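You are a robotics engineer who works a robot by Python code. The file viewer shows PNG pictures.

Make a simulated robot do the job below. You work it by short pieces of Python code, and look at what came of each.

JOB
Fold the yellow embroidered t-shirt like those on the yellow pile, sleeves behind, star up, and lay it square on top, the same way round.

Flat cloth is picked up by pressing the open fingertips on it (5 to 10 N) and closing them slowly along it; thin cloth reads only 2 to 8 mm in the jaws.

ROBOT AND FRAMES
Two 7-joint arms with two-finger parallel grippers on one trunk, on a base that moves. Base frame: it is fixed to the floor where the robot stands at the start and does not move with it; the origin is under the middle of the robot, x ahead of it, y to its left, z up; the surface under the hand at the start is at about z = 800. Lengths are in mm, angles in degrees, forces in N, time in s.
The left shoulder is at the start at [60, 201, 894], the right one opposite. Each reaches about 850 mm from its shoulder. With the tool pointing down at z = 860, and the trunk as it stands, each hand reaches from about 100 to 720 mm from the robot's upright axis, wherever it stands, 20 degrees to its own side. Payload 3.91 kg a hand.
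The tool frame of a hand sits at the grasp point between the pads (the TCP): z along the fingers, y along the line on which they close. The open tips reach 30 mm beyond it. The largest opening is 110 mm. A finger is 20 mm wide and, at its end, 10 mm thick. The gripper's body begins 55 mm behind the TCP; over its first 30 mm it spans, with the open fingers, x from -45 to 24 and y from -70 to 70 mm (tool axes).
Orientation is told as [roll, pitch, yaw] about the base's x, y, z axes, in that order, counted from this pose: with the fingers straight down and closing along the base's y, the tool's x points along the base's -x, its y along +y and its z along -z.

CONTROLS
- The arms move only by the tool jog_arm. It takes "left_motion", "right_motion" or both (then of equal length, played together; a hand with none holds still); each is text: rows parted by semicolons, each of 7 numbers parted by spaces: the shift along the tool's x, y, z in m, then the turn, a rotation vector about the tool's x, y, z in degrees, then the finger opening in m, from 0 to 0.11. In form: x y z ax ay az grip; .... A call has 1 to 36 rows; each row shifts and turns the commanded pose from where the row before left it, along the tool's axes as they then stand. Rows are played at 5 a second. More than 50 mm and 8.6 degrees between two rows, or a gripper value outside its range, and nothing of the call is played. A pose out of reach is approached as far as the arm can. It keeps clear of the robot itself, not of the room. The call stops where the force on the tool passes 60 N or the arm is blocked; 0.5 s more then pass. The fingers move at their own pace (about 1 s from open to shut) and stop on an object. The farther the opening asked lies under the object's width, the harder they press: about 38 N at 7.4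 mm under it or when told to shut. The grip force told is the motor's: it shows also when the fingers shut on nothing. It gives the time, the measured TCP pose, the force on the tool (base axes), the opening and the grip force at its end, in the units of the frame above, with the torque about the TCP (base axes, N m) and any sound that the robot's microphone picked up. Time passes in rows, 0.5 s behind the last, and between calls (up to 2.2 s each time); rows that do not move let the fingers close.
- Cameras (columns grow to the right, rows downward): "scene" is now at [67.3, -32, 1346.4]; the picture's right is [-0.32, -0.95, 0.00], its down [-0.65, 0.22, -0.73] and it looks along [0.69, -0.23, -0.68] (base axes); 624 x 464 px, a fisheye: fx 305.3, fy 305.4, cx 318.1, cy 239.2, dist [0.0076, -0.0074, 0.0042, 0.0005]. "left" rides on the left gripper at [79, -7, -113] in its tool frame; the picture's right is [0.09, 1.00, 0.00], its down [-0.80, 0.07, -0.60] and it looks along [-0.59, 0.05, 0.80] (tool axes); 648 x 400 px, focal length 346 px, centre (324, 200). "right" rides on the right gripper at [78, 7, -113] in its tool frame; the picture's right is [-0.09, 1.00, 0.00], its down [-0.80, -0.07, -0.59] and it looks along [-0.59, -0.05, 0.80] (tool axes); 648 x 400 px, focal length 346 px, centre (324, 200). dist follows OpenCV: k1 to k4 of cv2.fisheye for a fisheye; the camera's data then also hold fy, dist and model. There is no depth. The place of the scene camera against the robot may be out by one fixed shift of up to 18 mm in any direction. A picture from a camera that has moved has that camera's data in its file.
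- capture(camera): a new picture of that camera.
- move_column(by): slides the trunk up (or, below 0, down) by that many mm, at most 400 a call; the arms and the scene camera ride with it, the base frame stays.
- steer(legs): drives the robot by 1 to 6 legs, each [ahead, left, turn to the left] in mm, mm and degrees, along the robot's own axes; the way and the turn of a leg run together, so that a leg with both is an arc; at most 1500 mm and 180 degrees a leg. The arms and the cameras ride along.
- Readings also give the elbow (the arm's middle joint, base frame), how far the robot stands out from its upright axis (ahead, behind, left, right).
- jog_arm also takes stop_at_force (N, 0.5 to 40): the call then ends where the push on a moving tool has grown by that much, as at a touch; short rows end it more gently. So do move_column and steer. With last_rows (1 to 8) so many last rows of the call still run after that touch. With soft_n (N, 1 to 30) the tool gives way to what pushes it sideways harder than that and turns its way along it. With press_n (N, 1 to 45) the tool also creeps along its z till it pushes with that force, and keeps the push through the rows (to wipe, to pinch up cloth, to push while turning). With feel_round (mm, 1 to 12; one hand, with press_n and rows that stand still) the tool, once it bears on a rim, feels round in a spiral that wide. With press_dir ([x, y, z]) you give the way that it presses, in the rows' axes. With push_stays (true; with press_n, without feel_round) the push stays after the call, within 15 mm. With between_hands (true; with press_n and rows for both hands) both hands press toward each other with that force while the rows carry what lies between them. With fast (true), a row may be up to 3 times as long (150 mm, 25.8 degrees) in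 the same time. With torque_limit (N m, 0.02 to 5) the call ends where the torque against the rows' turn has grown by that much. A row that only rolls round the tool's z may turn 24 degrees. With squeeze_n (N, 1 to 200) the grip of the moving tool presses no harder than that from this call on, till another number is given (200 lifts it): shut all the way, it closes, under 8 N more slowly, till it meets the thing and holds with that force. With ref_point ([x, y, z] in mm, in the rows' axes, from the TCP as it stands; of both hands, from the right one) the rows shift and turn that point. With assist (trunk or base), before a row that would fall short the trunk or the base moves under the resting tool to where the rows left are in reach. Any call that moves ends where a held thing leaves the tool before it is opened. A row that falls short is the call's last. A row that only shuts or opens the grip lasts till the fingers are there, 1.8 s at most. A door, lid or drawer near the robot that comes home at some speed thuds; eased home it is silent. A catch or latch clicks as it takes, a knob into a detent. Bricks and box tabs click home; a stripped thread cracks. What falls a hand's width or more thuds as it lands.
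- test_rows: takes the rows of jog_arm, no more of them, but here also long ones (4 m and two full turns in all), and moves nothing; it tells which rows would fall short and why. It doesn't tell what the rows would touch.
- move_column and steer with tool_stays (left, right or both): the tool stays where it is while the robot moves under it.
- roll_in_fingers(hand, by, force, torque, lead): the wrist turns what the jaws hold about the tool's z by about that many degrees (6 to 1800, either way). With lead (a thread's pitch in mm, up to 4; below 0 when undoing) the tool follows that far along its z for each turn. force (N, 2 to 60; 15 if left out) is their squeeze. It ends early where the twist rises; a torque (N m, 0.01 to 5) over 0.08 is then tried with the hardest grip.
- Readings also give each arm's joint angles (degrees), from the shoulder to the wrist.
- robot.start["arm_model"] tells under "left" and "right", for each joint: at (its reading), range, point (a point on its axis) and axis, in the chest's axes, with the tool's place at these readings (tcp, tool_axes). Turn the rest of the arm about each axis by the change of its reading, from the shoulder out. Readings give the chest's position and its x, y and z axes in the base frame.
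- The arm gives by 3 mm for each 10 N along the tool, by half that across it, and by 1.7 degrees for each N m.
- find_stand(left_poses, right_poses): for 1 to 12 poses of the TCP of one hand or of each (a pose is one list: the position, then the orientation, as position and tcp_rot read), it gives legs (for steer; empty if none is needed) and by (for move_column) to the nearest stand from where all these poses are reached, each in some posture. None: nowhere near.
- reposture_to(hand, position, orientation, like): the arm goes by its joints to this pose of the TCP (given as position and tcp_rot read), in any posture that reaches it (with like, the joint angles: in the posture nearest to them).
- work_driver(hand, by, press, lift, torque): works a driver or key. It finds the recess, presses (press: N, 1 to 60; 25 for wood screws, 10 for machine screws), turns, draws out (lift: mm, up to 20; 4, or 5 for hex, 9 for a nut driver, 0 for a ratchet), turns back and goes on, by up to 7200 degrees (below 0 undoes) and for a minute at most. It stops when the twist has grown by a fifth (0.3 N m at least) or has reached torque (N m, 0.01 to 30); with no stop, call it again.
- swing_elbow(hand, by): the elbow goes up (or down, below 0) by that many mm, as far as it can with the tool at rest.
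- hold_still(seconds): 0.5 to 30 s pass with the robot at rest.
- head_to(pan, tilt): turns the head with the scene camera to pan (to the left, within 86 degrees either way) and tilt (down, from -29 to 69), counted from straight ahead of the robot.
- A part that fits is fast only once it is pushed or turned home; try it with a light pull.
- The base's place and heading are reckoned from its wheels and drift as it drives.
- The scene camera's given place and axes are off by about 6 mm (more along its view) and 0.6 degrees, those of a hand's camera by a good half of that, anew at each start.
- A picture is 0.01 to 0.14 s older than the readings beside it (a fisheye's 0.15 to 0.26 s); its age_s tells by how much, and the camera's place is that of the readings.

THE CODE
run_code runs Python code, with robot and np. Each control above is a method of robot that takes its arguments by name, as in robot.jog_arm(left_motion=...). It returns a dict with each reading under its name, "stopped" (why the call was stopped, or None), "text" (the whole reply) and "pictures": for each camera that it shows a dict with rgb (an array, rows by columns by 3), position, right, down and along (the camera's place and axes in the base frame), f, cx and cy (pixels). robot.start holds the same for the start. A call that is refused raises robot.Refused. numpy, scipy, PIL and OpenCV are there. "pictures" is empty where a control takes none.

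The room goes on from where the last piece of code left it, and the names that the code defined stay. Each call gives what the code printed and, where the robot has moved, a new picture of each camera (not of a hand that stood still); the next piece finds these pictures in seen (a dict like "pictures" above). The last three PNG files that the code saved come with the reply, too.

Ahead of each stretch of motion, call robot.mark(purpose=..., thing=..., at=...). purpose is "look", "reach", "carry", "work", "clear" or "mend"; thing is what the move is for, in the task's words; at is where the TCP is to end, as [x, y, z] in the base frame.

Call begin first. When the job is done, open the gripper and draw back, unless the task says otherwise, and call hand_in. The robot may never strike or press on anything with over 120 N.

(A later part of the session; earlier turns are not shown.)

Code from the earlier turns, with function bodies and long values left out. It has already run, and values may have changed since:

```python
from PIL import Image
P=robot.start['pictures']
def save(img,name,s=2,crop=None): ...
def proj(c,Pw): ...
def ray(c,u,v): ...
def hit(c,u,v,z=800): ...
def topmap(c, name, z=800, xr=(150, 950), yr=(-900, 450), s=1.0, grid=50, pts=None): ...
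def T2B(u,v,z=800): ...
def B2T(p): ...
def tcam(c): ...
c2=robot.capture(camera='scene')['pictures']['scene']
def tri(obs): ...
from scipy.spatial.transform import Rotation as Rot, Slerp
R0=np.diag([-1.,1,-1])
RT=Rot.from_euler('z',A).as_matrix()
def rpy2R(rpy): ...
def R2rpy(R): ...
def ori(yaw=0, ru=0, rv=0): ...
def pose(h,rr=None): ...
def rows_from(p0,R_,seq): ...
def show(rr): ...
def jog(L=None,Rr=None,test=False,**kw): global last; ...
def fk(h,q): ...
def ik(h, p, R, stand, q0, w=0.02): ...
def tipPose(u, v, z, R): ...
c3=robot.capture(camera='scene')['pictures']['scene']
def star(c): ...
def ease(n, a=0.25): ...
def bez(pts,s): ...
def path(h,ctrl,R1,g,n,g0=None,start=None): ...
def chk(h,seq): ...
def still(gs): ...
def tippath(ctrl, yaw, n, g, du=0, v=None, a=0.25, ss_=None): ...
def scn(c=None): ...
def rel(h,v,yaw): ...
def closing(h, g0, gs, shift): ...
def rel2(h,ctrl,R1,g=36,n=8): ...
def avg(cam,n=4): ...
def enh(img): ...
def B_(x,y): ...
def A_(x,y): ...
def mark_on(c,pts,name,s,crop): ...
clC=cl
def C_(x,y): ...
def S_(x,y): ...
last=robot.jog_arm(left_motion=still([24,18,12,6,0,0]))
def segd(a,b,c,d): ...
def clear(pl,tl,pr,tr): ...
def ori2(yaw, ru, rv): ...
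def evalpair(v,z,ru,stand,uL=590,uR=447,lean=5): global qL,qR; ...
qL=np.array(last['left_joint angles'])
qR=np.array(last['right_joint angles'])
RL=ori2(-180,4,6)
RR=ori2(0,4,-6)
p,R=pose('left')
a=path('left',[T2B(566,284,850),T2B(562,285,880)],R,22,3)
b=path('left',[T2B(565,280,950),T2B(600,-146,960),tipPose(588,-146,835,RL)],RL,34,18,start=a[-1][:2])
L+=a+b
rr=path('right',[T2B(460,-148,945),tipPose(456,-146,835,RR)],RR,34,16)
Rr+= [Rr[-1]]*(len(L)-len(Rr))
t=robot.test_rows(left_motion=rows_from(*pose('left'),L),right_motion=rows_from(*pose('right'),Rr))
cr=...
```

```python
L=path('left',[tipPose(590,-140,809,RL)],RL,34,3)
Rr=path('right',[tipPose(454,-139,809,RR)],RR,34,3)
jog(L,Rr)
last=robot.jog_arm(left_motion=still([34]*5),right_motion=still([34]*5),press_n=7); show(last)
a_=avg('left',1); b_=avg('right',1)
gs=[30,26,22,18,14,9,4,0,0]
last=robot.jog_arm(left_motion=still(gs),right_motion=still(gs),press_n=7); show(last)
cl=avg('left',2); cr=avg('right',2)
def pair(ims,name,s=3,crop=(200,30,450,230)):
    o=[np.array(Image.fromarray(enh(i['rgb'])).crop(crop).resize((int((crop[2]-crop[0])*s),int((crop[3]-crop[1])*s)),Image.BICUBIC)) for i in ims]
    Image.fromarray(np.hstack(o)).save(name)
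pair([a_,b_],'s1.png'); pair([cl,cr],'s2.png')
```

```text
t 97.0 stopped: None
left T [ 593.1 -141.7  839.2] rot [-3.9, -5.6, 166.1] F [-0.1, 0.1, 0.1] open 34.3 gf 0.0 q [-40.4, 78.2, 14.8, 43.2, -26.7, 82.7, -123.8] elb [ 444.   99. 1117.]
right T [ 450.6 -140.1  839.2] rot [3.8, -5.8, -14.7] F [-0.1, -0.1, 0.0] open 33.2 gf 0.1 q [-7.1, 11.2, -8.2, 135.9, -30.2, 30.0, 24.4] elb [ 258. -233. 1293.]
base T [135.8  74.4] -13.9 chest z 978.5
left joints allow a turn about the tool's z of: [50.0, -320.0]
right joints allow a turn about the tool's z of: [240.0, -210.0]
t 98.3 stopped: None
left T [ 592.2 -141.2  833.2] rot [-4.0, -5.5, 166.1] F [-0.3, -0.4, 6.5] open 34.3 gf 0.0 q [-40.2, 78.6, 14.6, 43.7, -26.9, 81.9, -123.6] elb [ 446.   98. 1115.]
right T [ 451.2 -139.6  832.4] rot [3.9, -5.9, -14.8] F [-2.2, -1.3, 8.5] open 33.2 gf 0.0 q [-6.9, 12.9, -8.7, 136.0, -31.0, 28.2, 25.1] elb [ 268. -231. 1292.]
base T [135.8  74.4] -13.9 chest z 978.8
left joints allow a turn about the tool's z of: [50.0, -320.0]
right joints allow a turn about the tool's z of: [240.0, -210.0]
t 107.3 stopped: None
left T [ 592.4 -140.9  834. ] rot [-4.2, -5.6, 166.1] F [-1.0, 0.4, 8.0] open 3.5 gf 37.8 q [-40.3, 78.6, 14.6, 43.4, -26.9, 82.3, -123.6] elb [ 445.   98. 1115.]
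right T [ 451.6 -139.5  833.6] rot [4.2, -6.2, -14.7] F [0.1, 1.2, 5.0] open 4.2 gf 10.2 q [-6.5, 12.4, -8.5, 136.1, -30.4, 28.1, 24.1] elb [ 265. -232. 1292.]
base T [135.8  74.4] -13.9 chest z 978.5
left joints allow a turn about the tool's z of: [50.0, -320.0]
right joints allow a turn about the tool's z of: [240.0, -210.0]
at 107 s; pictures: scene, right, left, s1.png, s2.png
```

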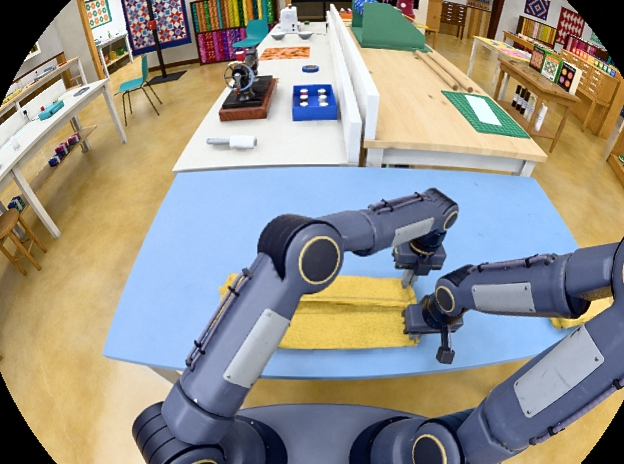

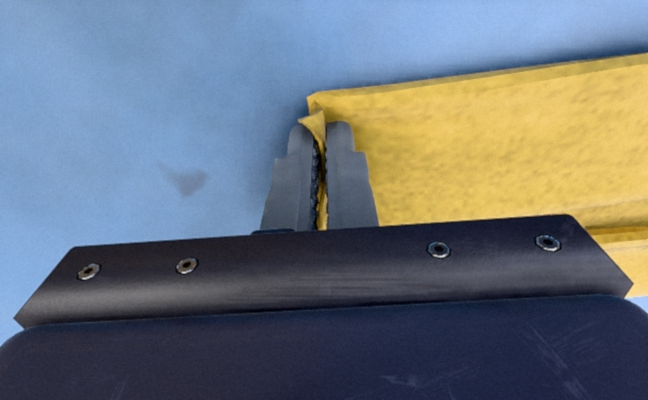

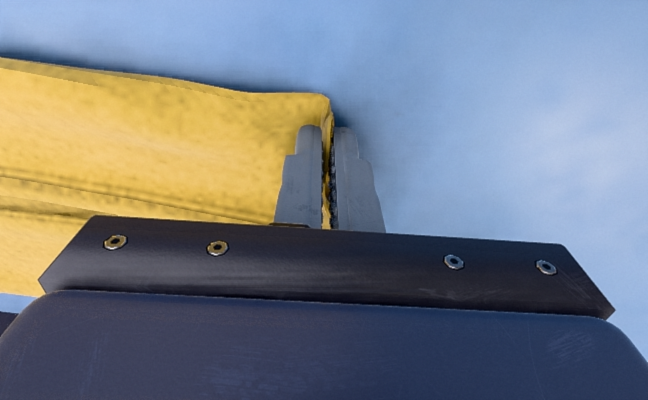

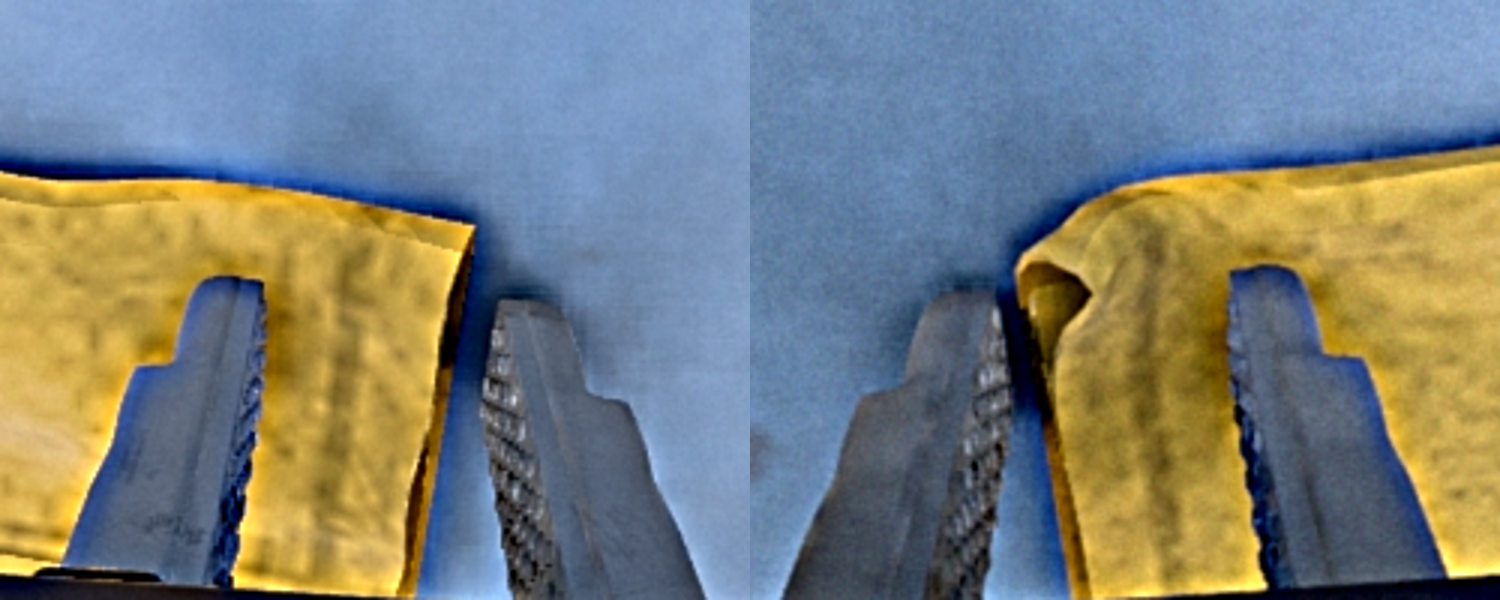

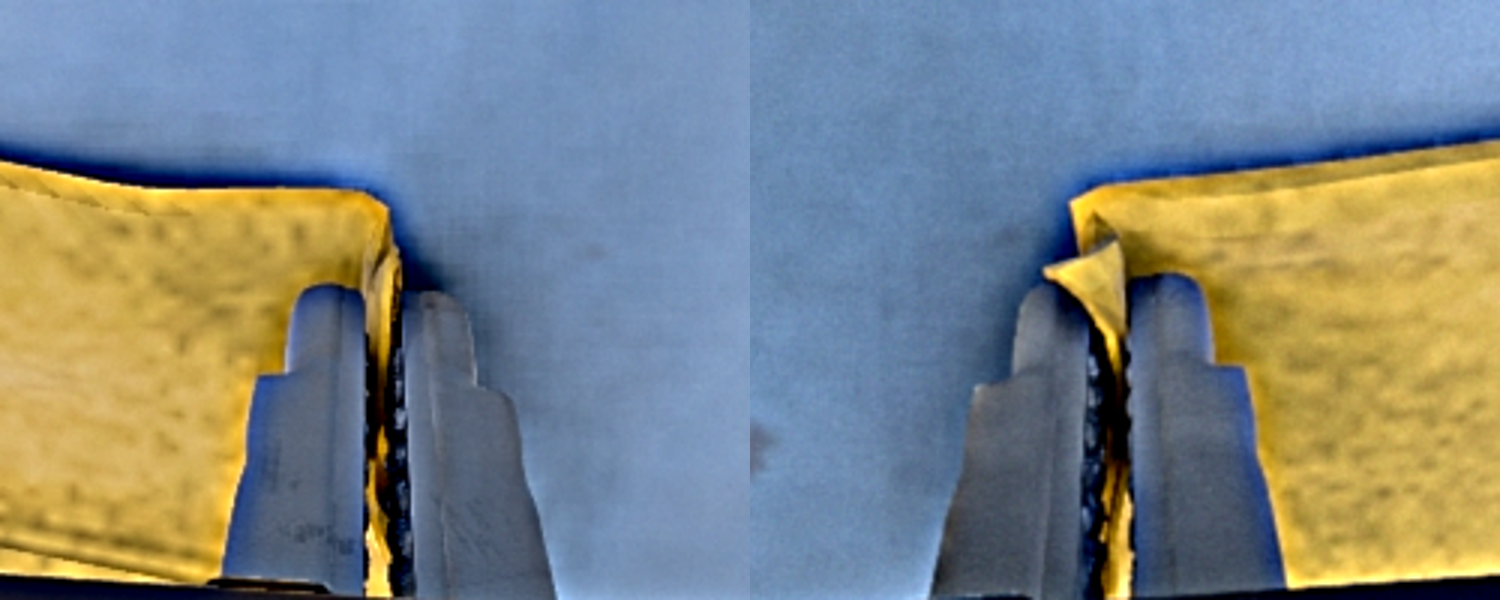

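```python
last=robot.hold_still(seconds=0.6); show(last)
def pairpath(ctrl,n,g,uL,uR,lean=6,dvL=0,dvR=0,a=0.25,yawT=0):
    # ctrl: (v,z,ru) bezier for the fingertips
    ss=np.linspace(0,1,400); C=np.array([bez(ctrl,s) for s in ss]); Ls=np.r_[0,np.cumsum(np.linalg.norm(np.diff(C[:,:2],axis=0),axis=1))]
    L=[];Rr=[]
    for s in ease(n,a):
        v,z,ru=bez(ctrl,np.interp(s*Ls[-1],Ls,ss)); RL=ori2(-180,ru,lean); RR=ori2(0,ru,-lean)
        L.append((tipPose(uL,v+dvL,z,RL),RL,g)); Rr.append((tipPose(uR,v+dvR,z,RR),RR,g))
    return L,Rr
if last['right_finger_force']>25:
    robot.mark(purpose="work", thing="yellow t-shirt: fold hem up to the collar", at=T2B(592,80,855).round().tolist())
    L,Rr=pairpath([(-139,804,4),(-139,850,2),(-135,890,0)],7,0,590,453.5,dvL=0,dvR=1)
    jog(L,Rr)
    cl=avg('left',2); cr=avg('right',2); pair([cl,cr],'s2.png',s=2,crop=(130,0,520,240))
```

```text
t 108.0 stopped: None
left T [ 592.4 -140.9  834. ] rot [-4.2, -5.6, 166.1] F [-0.9, 0.8, 7.9] open 3.5 gf 38.0 q [-40.3, 78.6, 14.6, 43.4, -26.9, 82.3, -123.6] elb [ 445.   98. 1115.]
right T [ 451.6 -139.5  833.5] rot [4.2, -6.2, -14.7] F [-0.1, 1.3, 5.9] open 4.2 gf 10.5 q [-6.5, 12.5, -8.5, 136.1, -30.5, 28.1, 24.2] elb [ 265. -232. 1292.]
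base T [135.8  74.4] -13.9 chest z 978.5
at 108 s; pictures: scene
```

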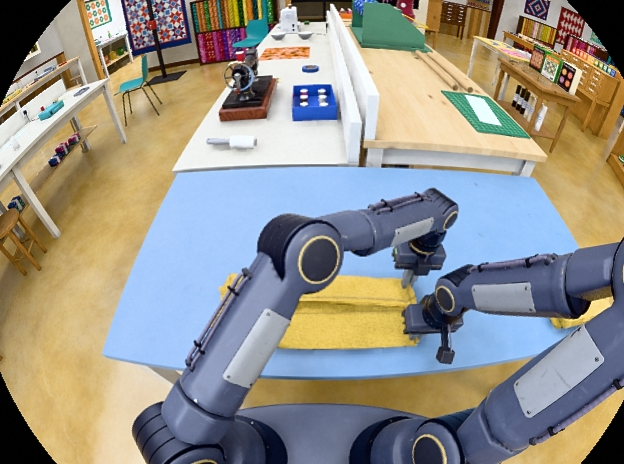

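```python
last=robot.jog_arm(right_motion=still([0,0])); show(last)
```

```text
t 108.4 stopped: None
left T [ 592.4 -140.9  834. ] rot [-4.2, -5.6, 166.1] F [-1.0, 0.8, 7.7] open 3.5 gf 37.8 q [-40.3, 78.6, 14.6, 43.4, -26.9, 82.3, -123.6] elb [ 445.   98. 1115.]
right T [ 451.6 -139.5  833.5] rot [4.2, -6.2, -14.7] F [-0.1, 1.3, 5.9] open 4.2 gf 10.9 q [-6.5, 12.5, -8.5, 136.1, -30.5, 28.1, 24.2] elb [ 265. -232. 1292.]
base T [135.8  74.4] -13.9 chest z 978.5
right joints allow a turn about the tool's z of: [240.0, -210.0]
at 108 s; pictures: scene
```

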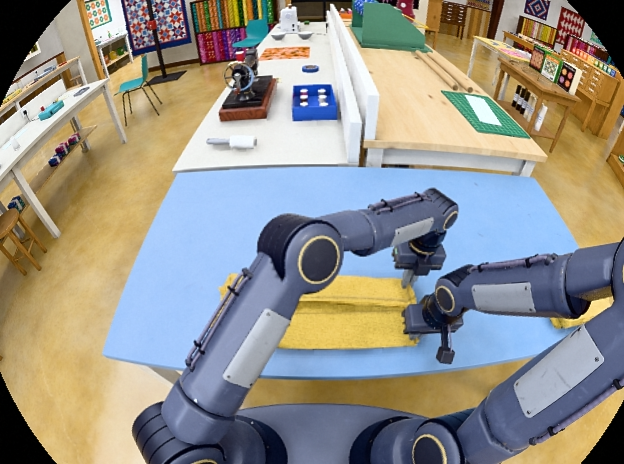

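```python
robot.mark(purpose="work", thing="yellow t-shirt: fold hem up to the collar", at=T2B(592,80,855).round().tolist())
L,Rr=pairpath([(-139,804,4),(-139,850,2),(-135,890,0)],7,0,590,453.5,dvL=0,dvR=1)
jog(L,Rr)
cl=avg('left',2); cr=avg('right',2); pair([cl,cr],'s2.png',s=2,crop=(130,0,520,240))
```

```text
t 110.2 stopped: None
left T [ 592.4 -135.1  916.3] rot [-0.1, -6.1, 165.5] F [-0.6, 0.2, -0.2] open 3.5 gf 37.5 q [-40.0, 70.8, 17.1, 43.2, -24.6, 87.5, -125.2] elb [ 436.  122. 1154.]
right T [ 450.7 -134.5  918.2] rot [0.0, -5.9, -14.3] F [0.0, 0.1, -0.4] open 3.8 gf 9.3 q [-13.5, -0.1, -3.1, 130.0, -27.3, 50.9, 27.2] elb [ 193. -243. 1296.]
base T [135.8  74.4] -13.9 chest z 978.5
left joints allow a turn about the tool's z of: [50.0, -320.0]
right joints allow a turn about the tool's z of: [140.0, -190.0]
at 110 s; pictures: scene, right, left, s2.png
```

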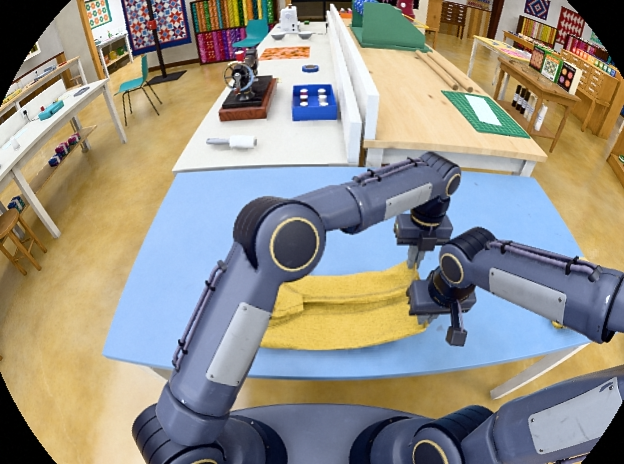

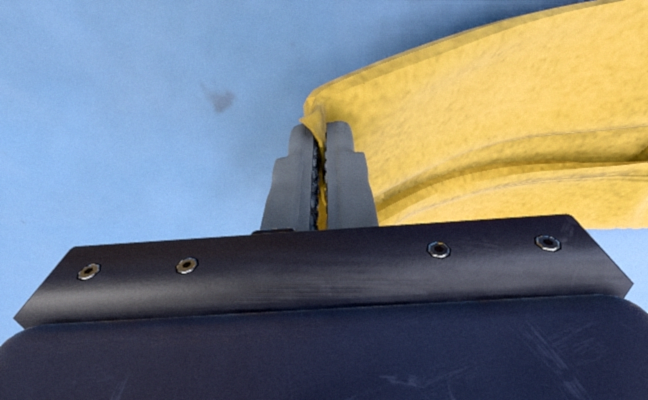

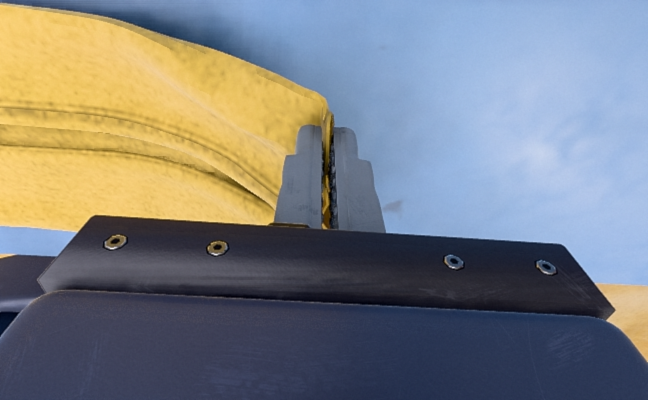

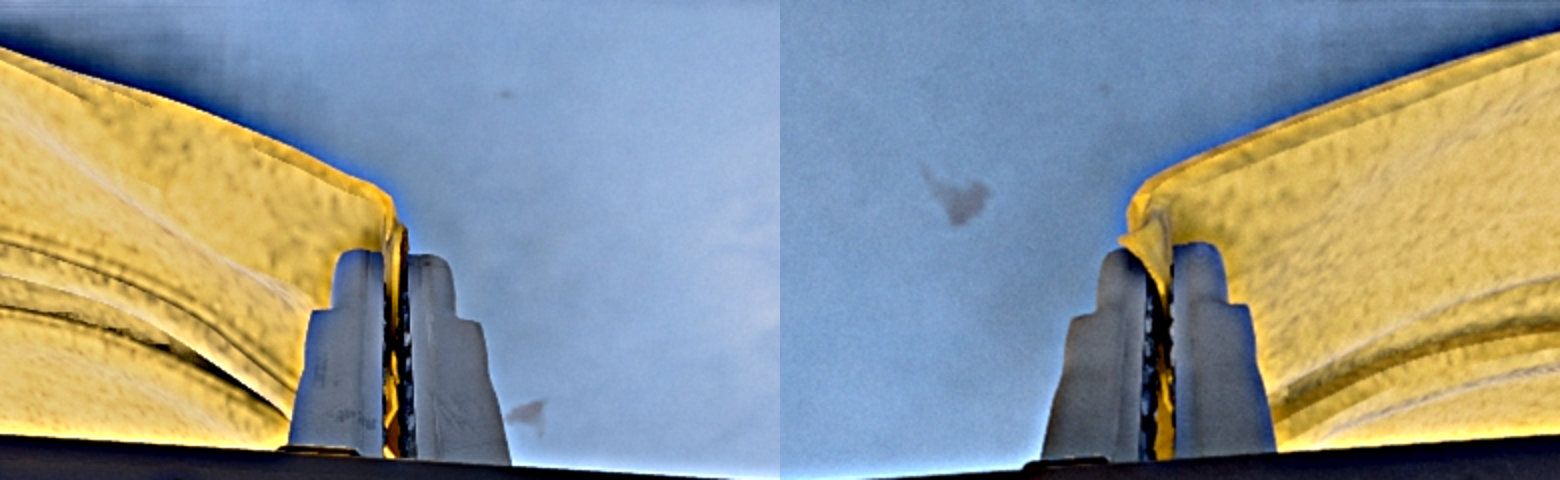

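```python
L,Rr=pairpath([(-135,888,0),(-132,960,-3),(-105,1000,-10)],9,0,590,453.5,dvL=0,dvR=1)
t=robot.test_rows(left_motion=rows_from(*pose('left'),L),right_motion=rows_from(*pose('right'),Rr)); print(t['text'])
jog(L,Rr)
cl=avg('left',2); cr=avg('right',2); cs=scn(avg('scene',2))
topmap(tcam(cl),'m1.png',z=808,xr=(380,680),yr=(-200,300),s=2.5,grid=25)
topmap(tcam(cr),'m2.png',z=808,xr=(380,680),yr=(-200,300),s=2.5,grid=25)
```

```text
every row is in reach
t 112.6 stopped: None
left T [ 593.5  -98.8 1029.1] rot [10.2, -6.0, 164.9] F [-0.5, 0.2, -0.4] open 3.5 gf 38.4 q [-35.5, 57.0, 21.7, 47.2, -19.9, 89.8, -127.6] elb [ 423.  184. 1208.]
right T [ 449.8  -98.8 1029. ] rot [-10.0, -5.9, -12.8] F [-0.1, 0.1, -0.5] open 3.8 gf 9.2 q [-23.0, -1.9, 8.9, 115.1, -28.9, 79.5, 38.5] elb [ 182. -247. 1295.]
base T [135.8  74.4] -13.9 chest z 978.5
left joints allow a turn about the tool's z of: [50.0, -320.0]
right joints allow a turn about the tool's z of: [130.0, -210.0]
at 113 s; pictures: scene, right, left, m1.png, m2.png
```

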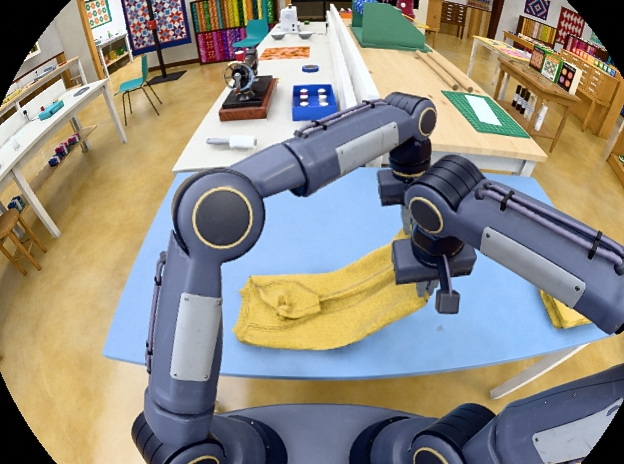

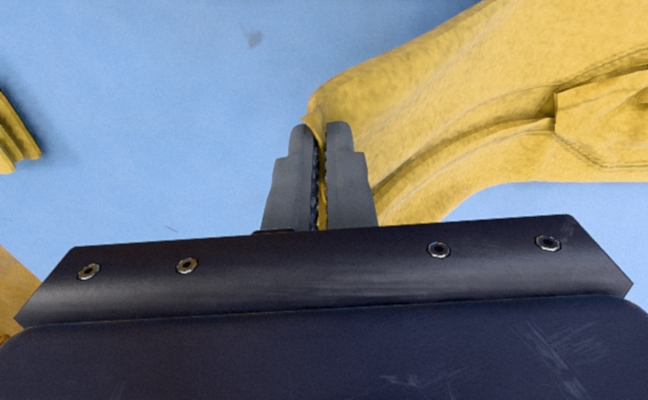

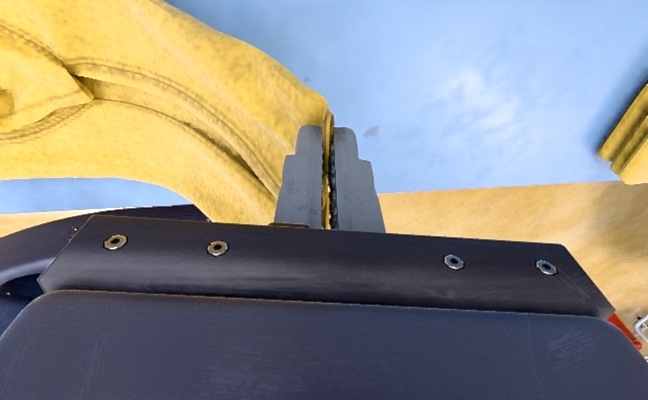

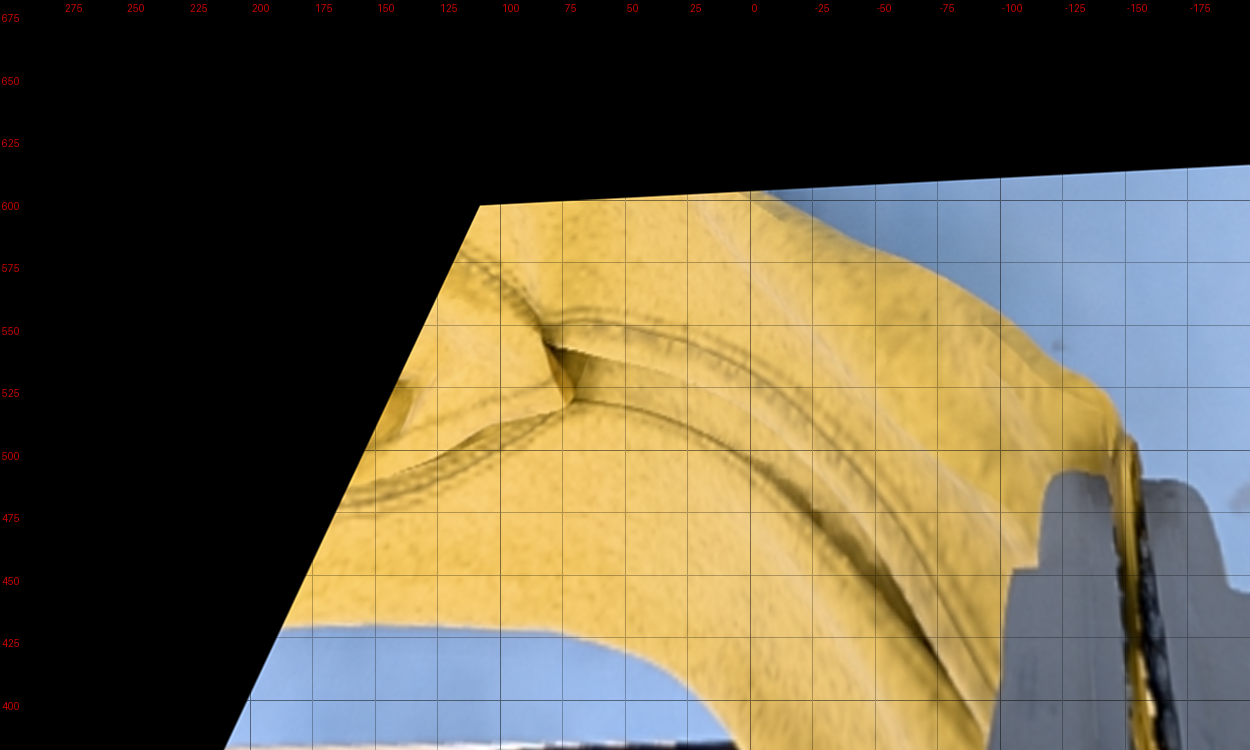

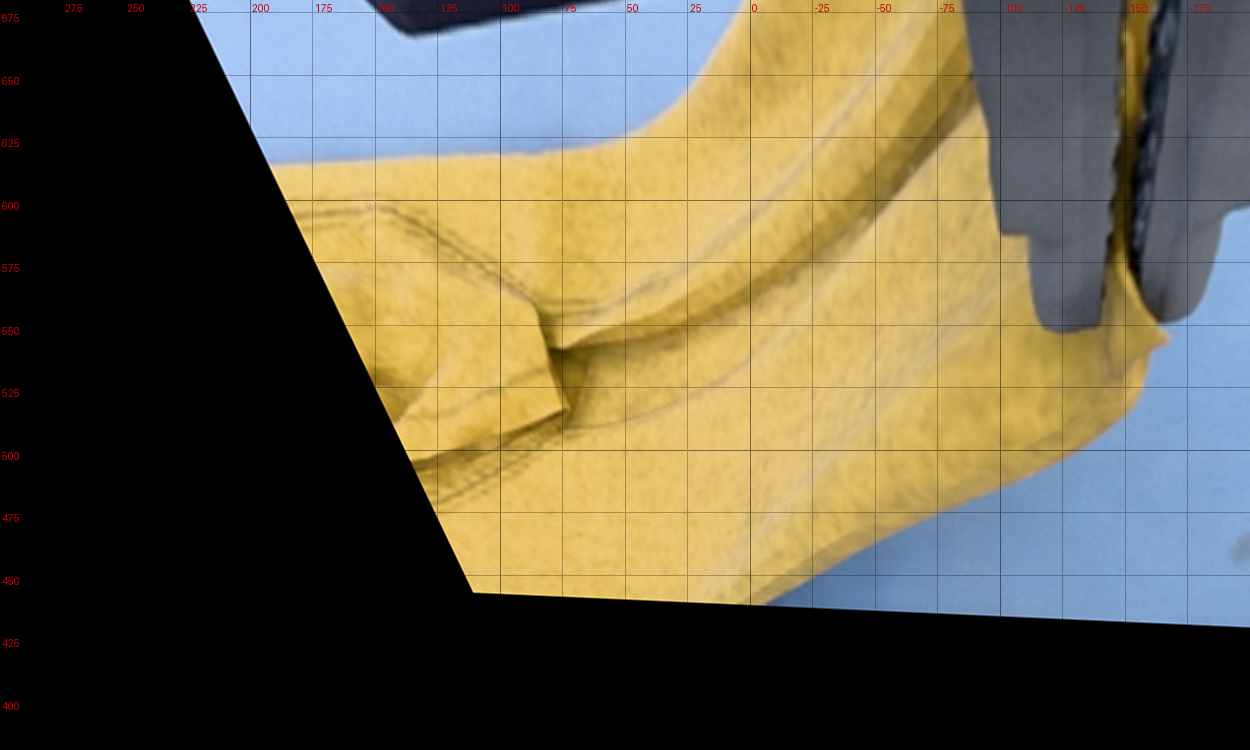

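```python
print(last['stands out'])
print('left leg',B2T(hit(P['scene'],190,412,0)).round(), B2T(hit(c2,168,446,0)).round(),'right leg',B2T(hit(c2,443,367,0)).round(),B2T(hit(c3,492,394,0)).round())
topmap(tcam(cs),'m0.png',z=808,xr=(330,750),yr=(-100,450),s=2.2,grid=25)
save(clC['rgb'],'s1.png',4,crop=(0,0,250,250))
for z in (150,250,350): print(z,[B2T(hit(clC,u,v,z)).round() for u,v in ((104,42),(82,60),(82,90),(100,120))])
```

```text
[580.0, 290.0, 300.0, 400.0]
left leg [419. 537.   0.] [411. 546.   0.] right leg [ 416. -787.    0.] [ 439. -791.   -0.]
150 [array([-37., 307., 150.]), array([-116.,  285.,  150.]), array([-166.,  219.,  150.]), array([-173.,  134.,  150.])]
250 [array([ 25., 312., 250.]), array([-46., 292., 250.]), array([-90., 234., 250.]), array([-96., 158., 250.])]
350 [array([ 87., 316., 350.]), array([ 25., 299., 350.]), array([-13., 248., 350.]), array([-18., 181., 350.])]
at 113 s; pictures: m0.png, s1.png
```

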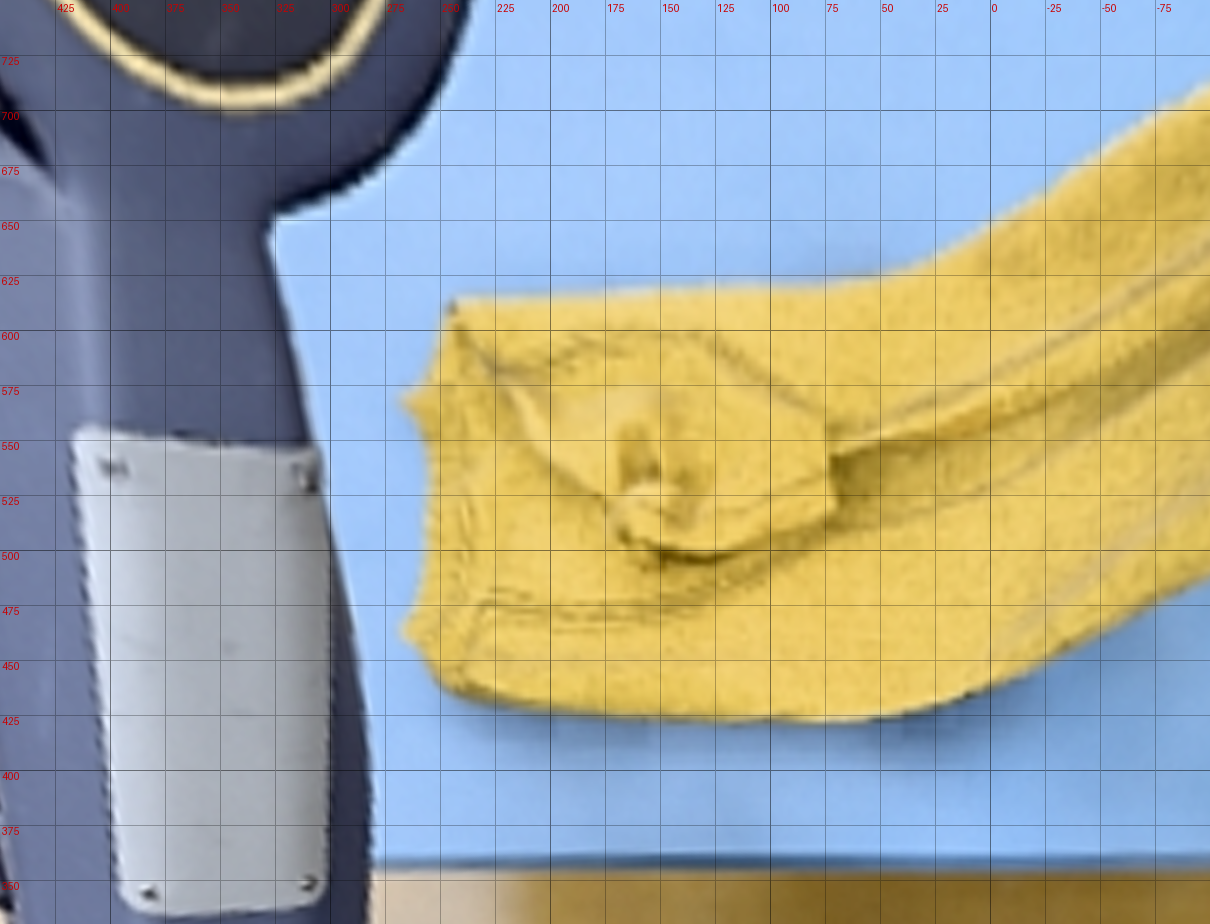

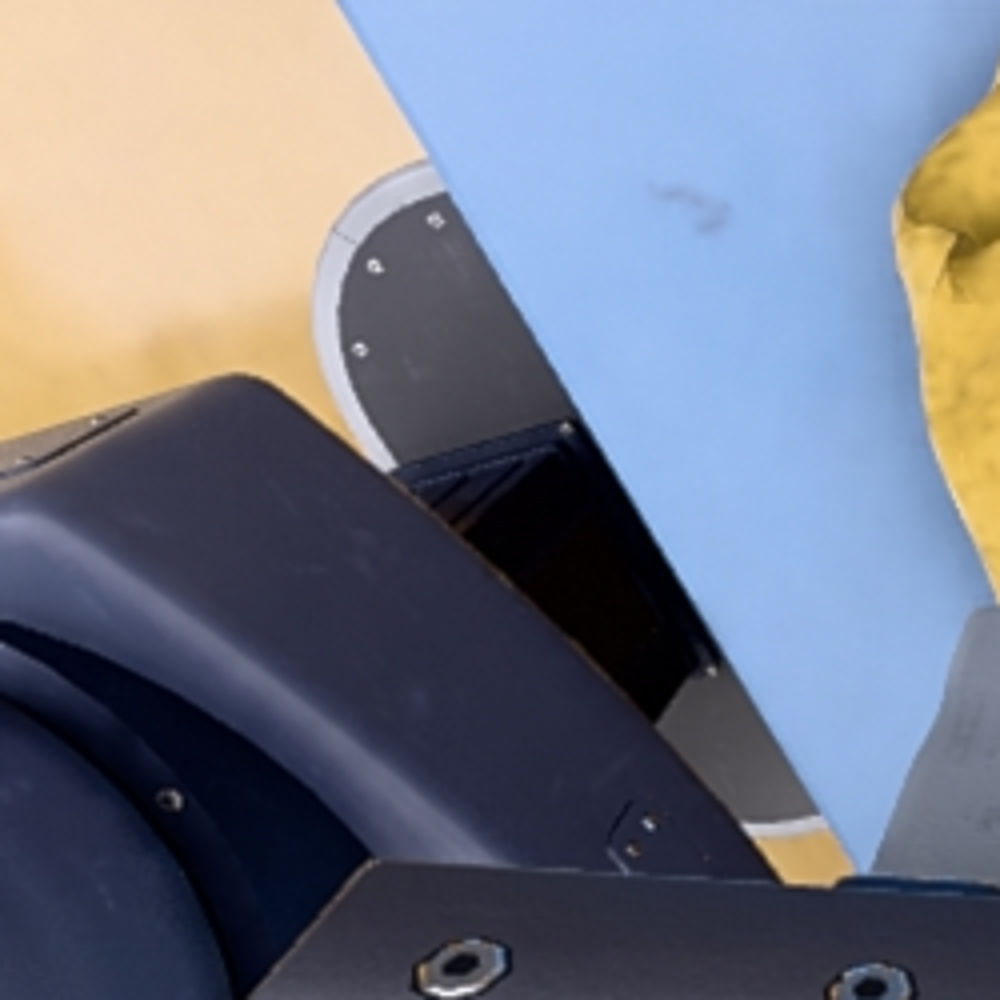

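```python
robot.mark(purpose="work", thing="yellow t-shirt: fold hem up to the collar", at=T2B(592,250,855).round().tolist())
last=robot.steer(legs=[[0,160,0]]); show(last)
cs=scn(avg('scene',2)); cl=avg('left',2); cr=avg('right',2)
topmap(tcam(cs),'m0.png',z=808,xr=(330,750),yr=(-100,450),s=2.2,grid=25)
topmap(tcam(cl),'m1.png',z=808,xr=(380,680),yr=(-100,350),s=2.5,grid=25)
topmap(tcam(cr),'m2.png',z=808,xr=(380,680),yr=(-100,350),s=2.5,grid=25)
```

```text
t 114.3 stopped: None
left T [ 593.    63.5 1028.8] rot [10.3, -6.1, 164.8] F [-0.3, 0.2, -0.1] open 3.5 gf 38.0 q [-35.4, 56.9, 21.8, 47.4, -19.7, 89.7, -127.7] elb [ 422.  348. 1208.]
right T [ 449.7   63.7 1028.7] rot [-10.1, -5.8, -12.8] F [-0.1, 0.0, -0.3] open 3.8 gf 9.8 q [-23.0, -1.7, 9.0, 115.0, -28.9, 79.6, 38.7] elb [ 183.  -84. 1295.]
base T [128.9 238.3] -14.2 chest z 978.5
at 115 s; pictures: scene, right, left, m0.png, m1.png, m2.png
```

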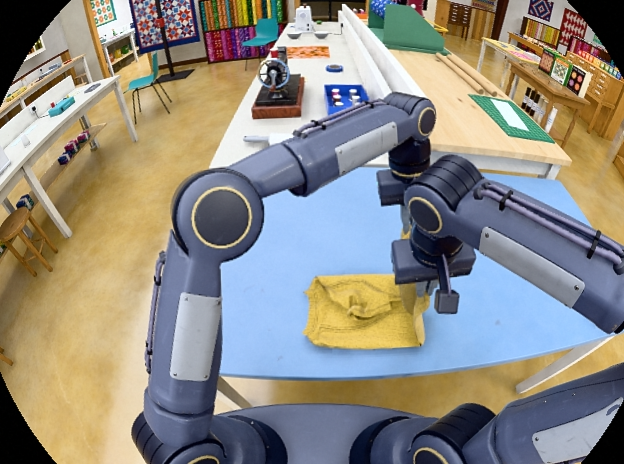

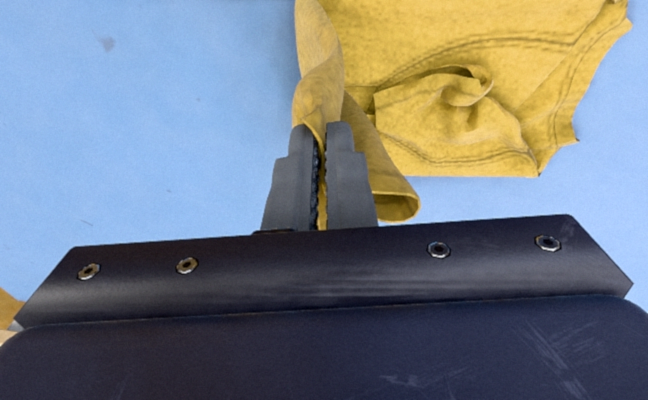

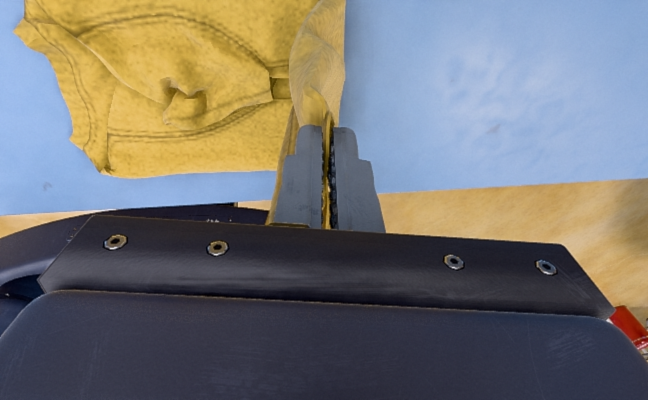

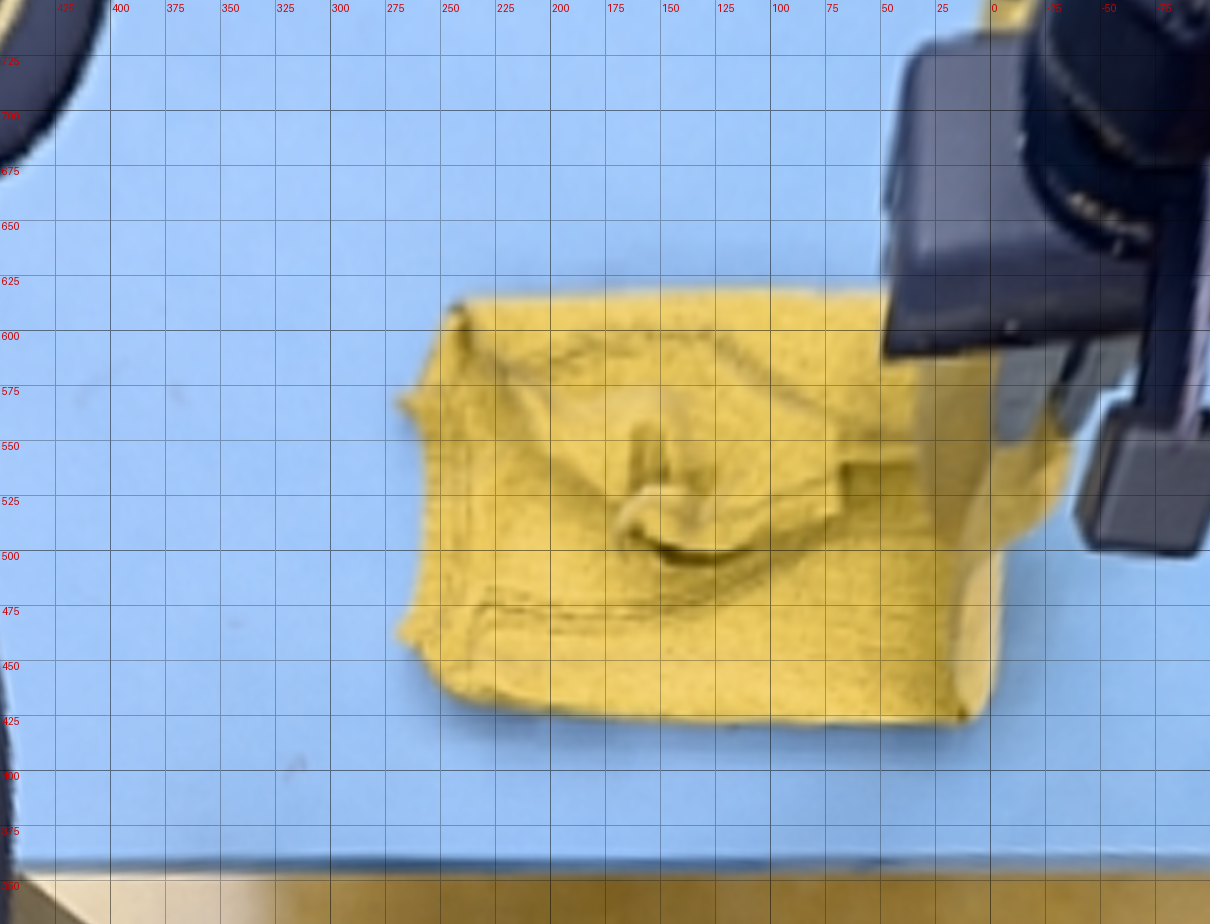

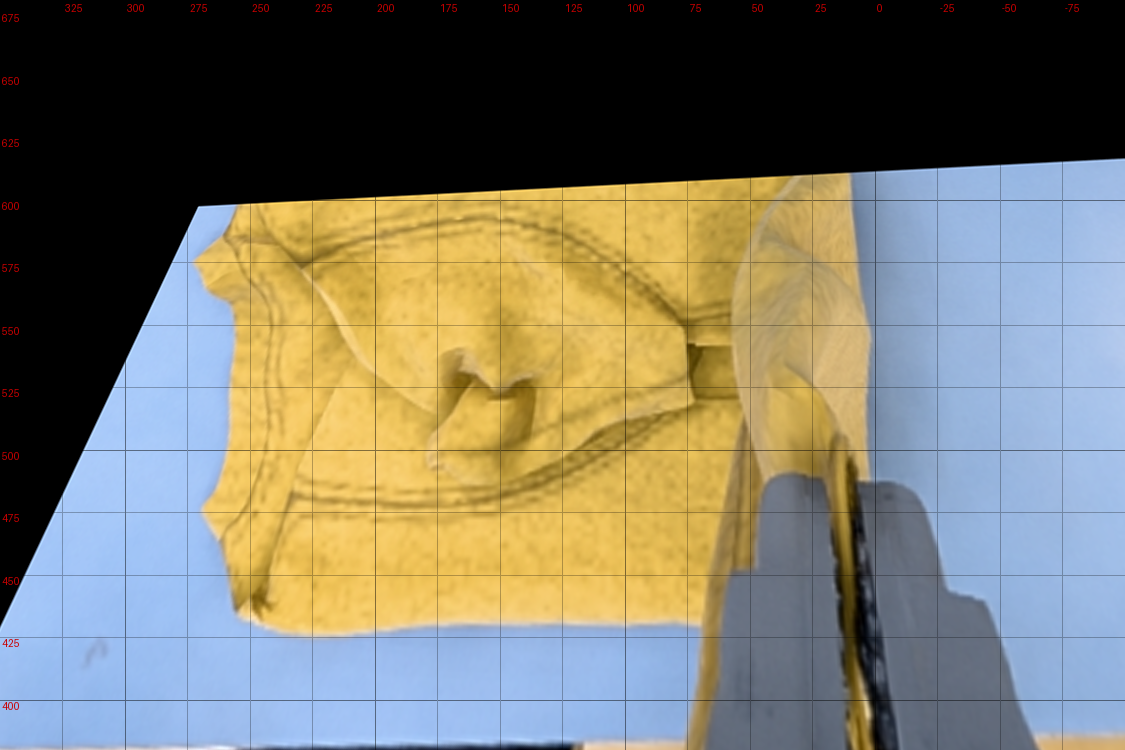

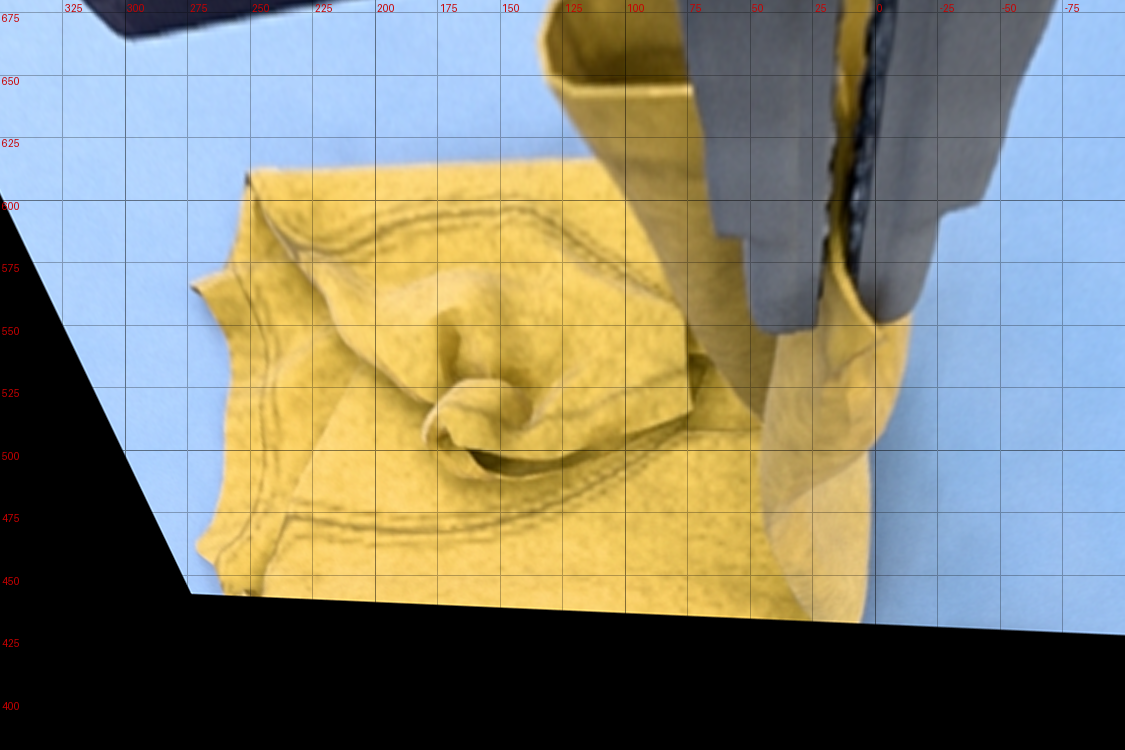

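```python
print(B2T(hit(cr,418,205,990)).round())
L,Rr=pairpath([(58,999,-10),(140,985,-22),(205,910,-38),(230,834,-44)],18,0,590,453.5,dvL=0,dvR=0)
t=robot.test_rows(left_motion=rows_from(*pose('left'),L),right_motion=rows_from(*pose('right'),Rr)); print(t['text'])
if 'every row' in t['text']:
    jog(L[:12],Rr[:12])
    cl=avg('left',2); cr=avg('right',2); pair([cl,cr],'s2.png',s=2,crop=(130,0,520,240))
```

```text
[492. 108. 990.]
every row is in reach
t 118.7 stopped: None
left T [594.  216.  923.4] rot [36.5, -4.9, 162.3] F [-0.4, 0.6, -0.3] open 3.5 gf 38.0 q [5.3, 41.7, 33.7, 93.0, -5.6, 50.4, -156.1] elb [ 416.  546. 1209.]
right T [450.4 216.4 923.7] rot [-36.4, -4.7, -10.4] F [-0.7, 0.0, -0.3] open 3.8 gf 9.0 q [-43.4, 41.2, 13.5, 105.0, -40.8, 88.1, 76.4] elb [ 354.   93. 1270.]
base T [128.9 238.6] -14.2 chest z 978.5
left joints allow a turn about the tool's z of: [50.0, -360.0]
right joints allow a turn about the tool's z of: [130.0, -270.0]
at 119 s; pictures: scene, right, left, s2.png
```

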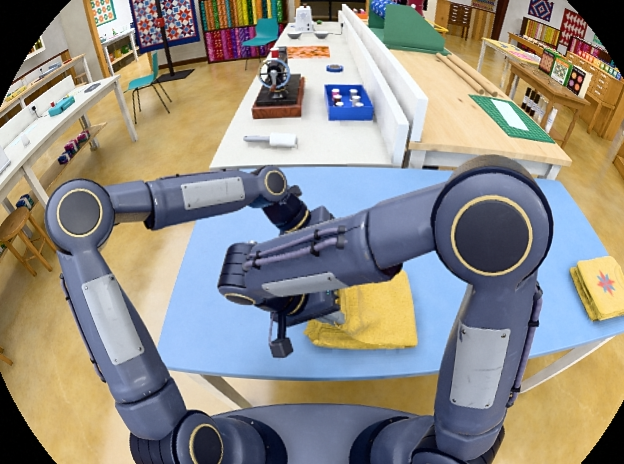

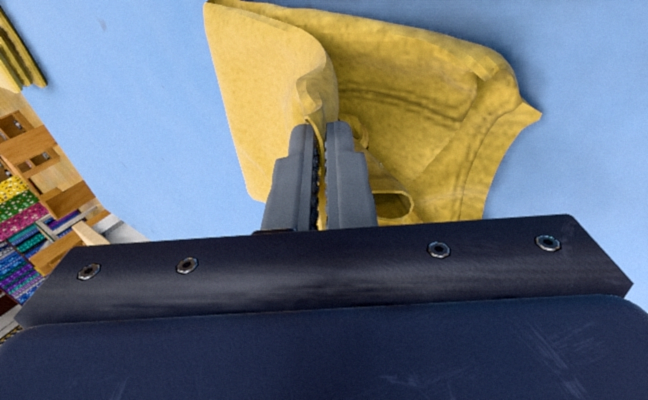

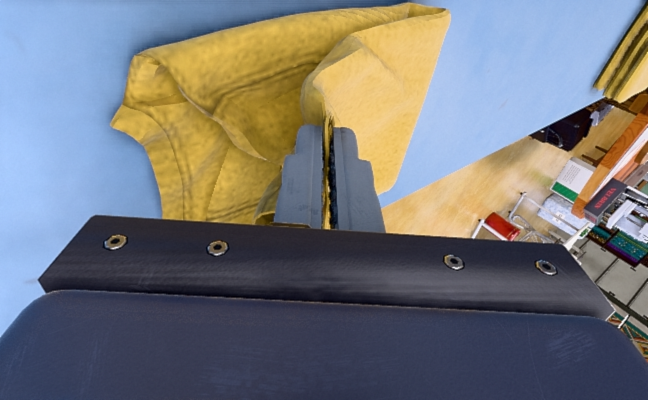

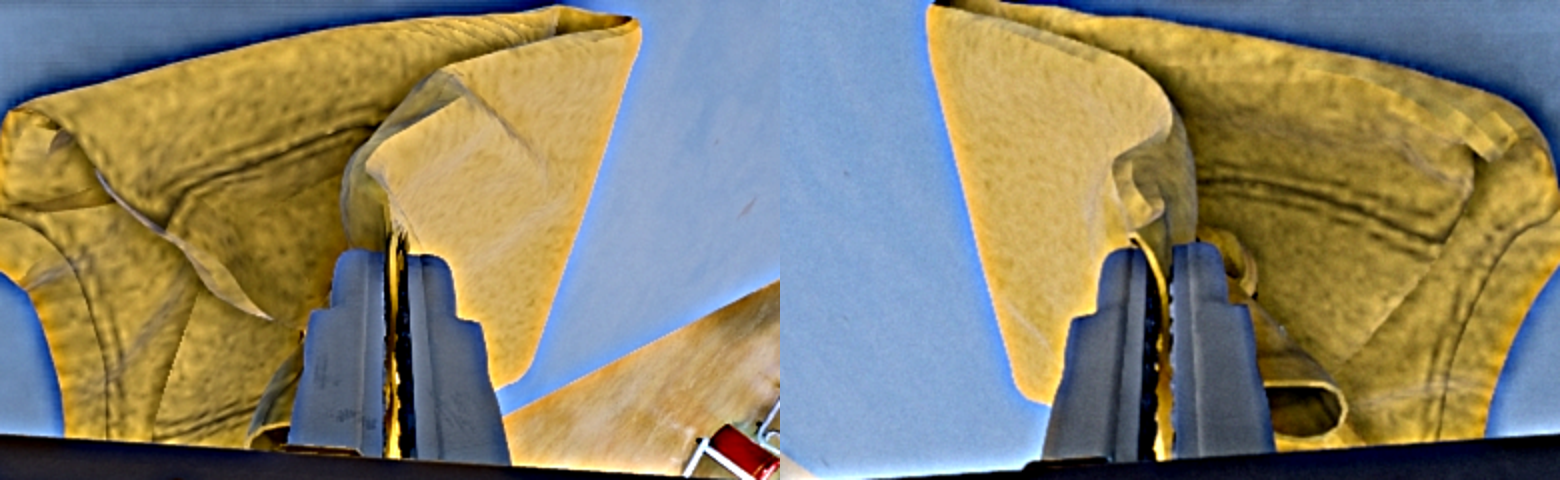

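```python
jog(L[12:],Rr[12:],stop_at_force=6)
cl=avg('left',2); cr=avg('right',2); cs=scn(avg('scene',2)); pair([cl,cr],'s2.png',s=2,crop=(130,0,520,240))
topmap(tcam(cs),'m0.png',z=815,xr=(330,750),yr=(-100,450),s=2.2,grid=25)
```

```text
t 122.3 stopped: None
left T [593.3 250.8 856.2] rot [44.2, -4.2, 161.5] F [-0.4, 0.3, -0.3] open 3.1 gf 38.2 q [24.3, 52.6, 46.3, 98.6, -15.6, 43.0, -160.9] elb [ 437.  614. 1133.]
right T [450.8 251.  856.1] rot [-44.2, -4.3, -10.2] F [-1.0, 0.2, -0.2] open 3.8 gf 8.9 q [-47.6, 57.5, 10.5, 98.0, -42.6, 88.4, 82.4] elb [ 384.  173. 1221.]
base T [128.9 238.6] -14.2 chest z 978.4
left joints allow a turn about the tool's z of: [40.0, -360.0]
right joints allow a turn about the tool's z of: [130.0, -270.0]
at 123 s; pictures: scene, right, left, s2.png, m0.png
```

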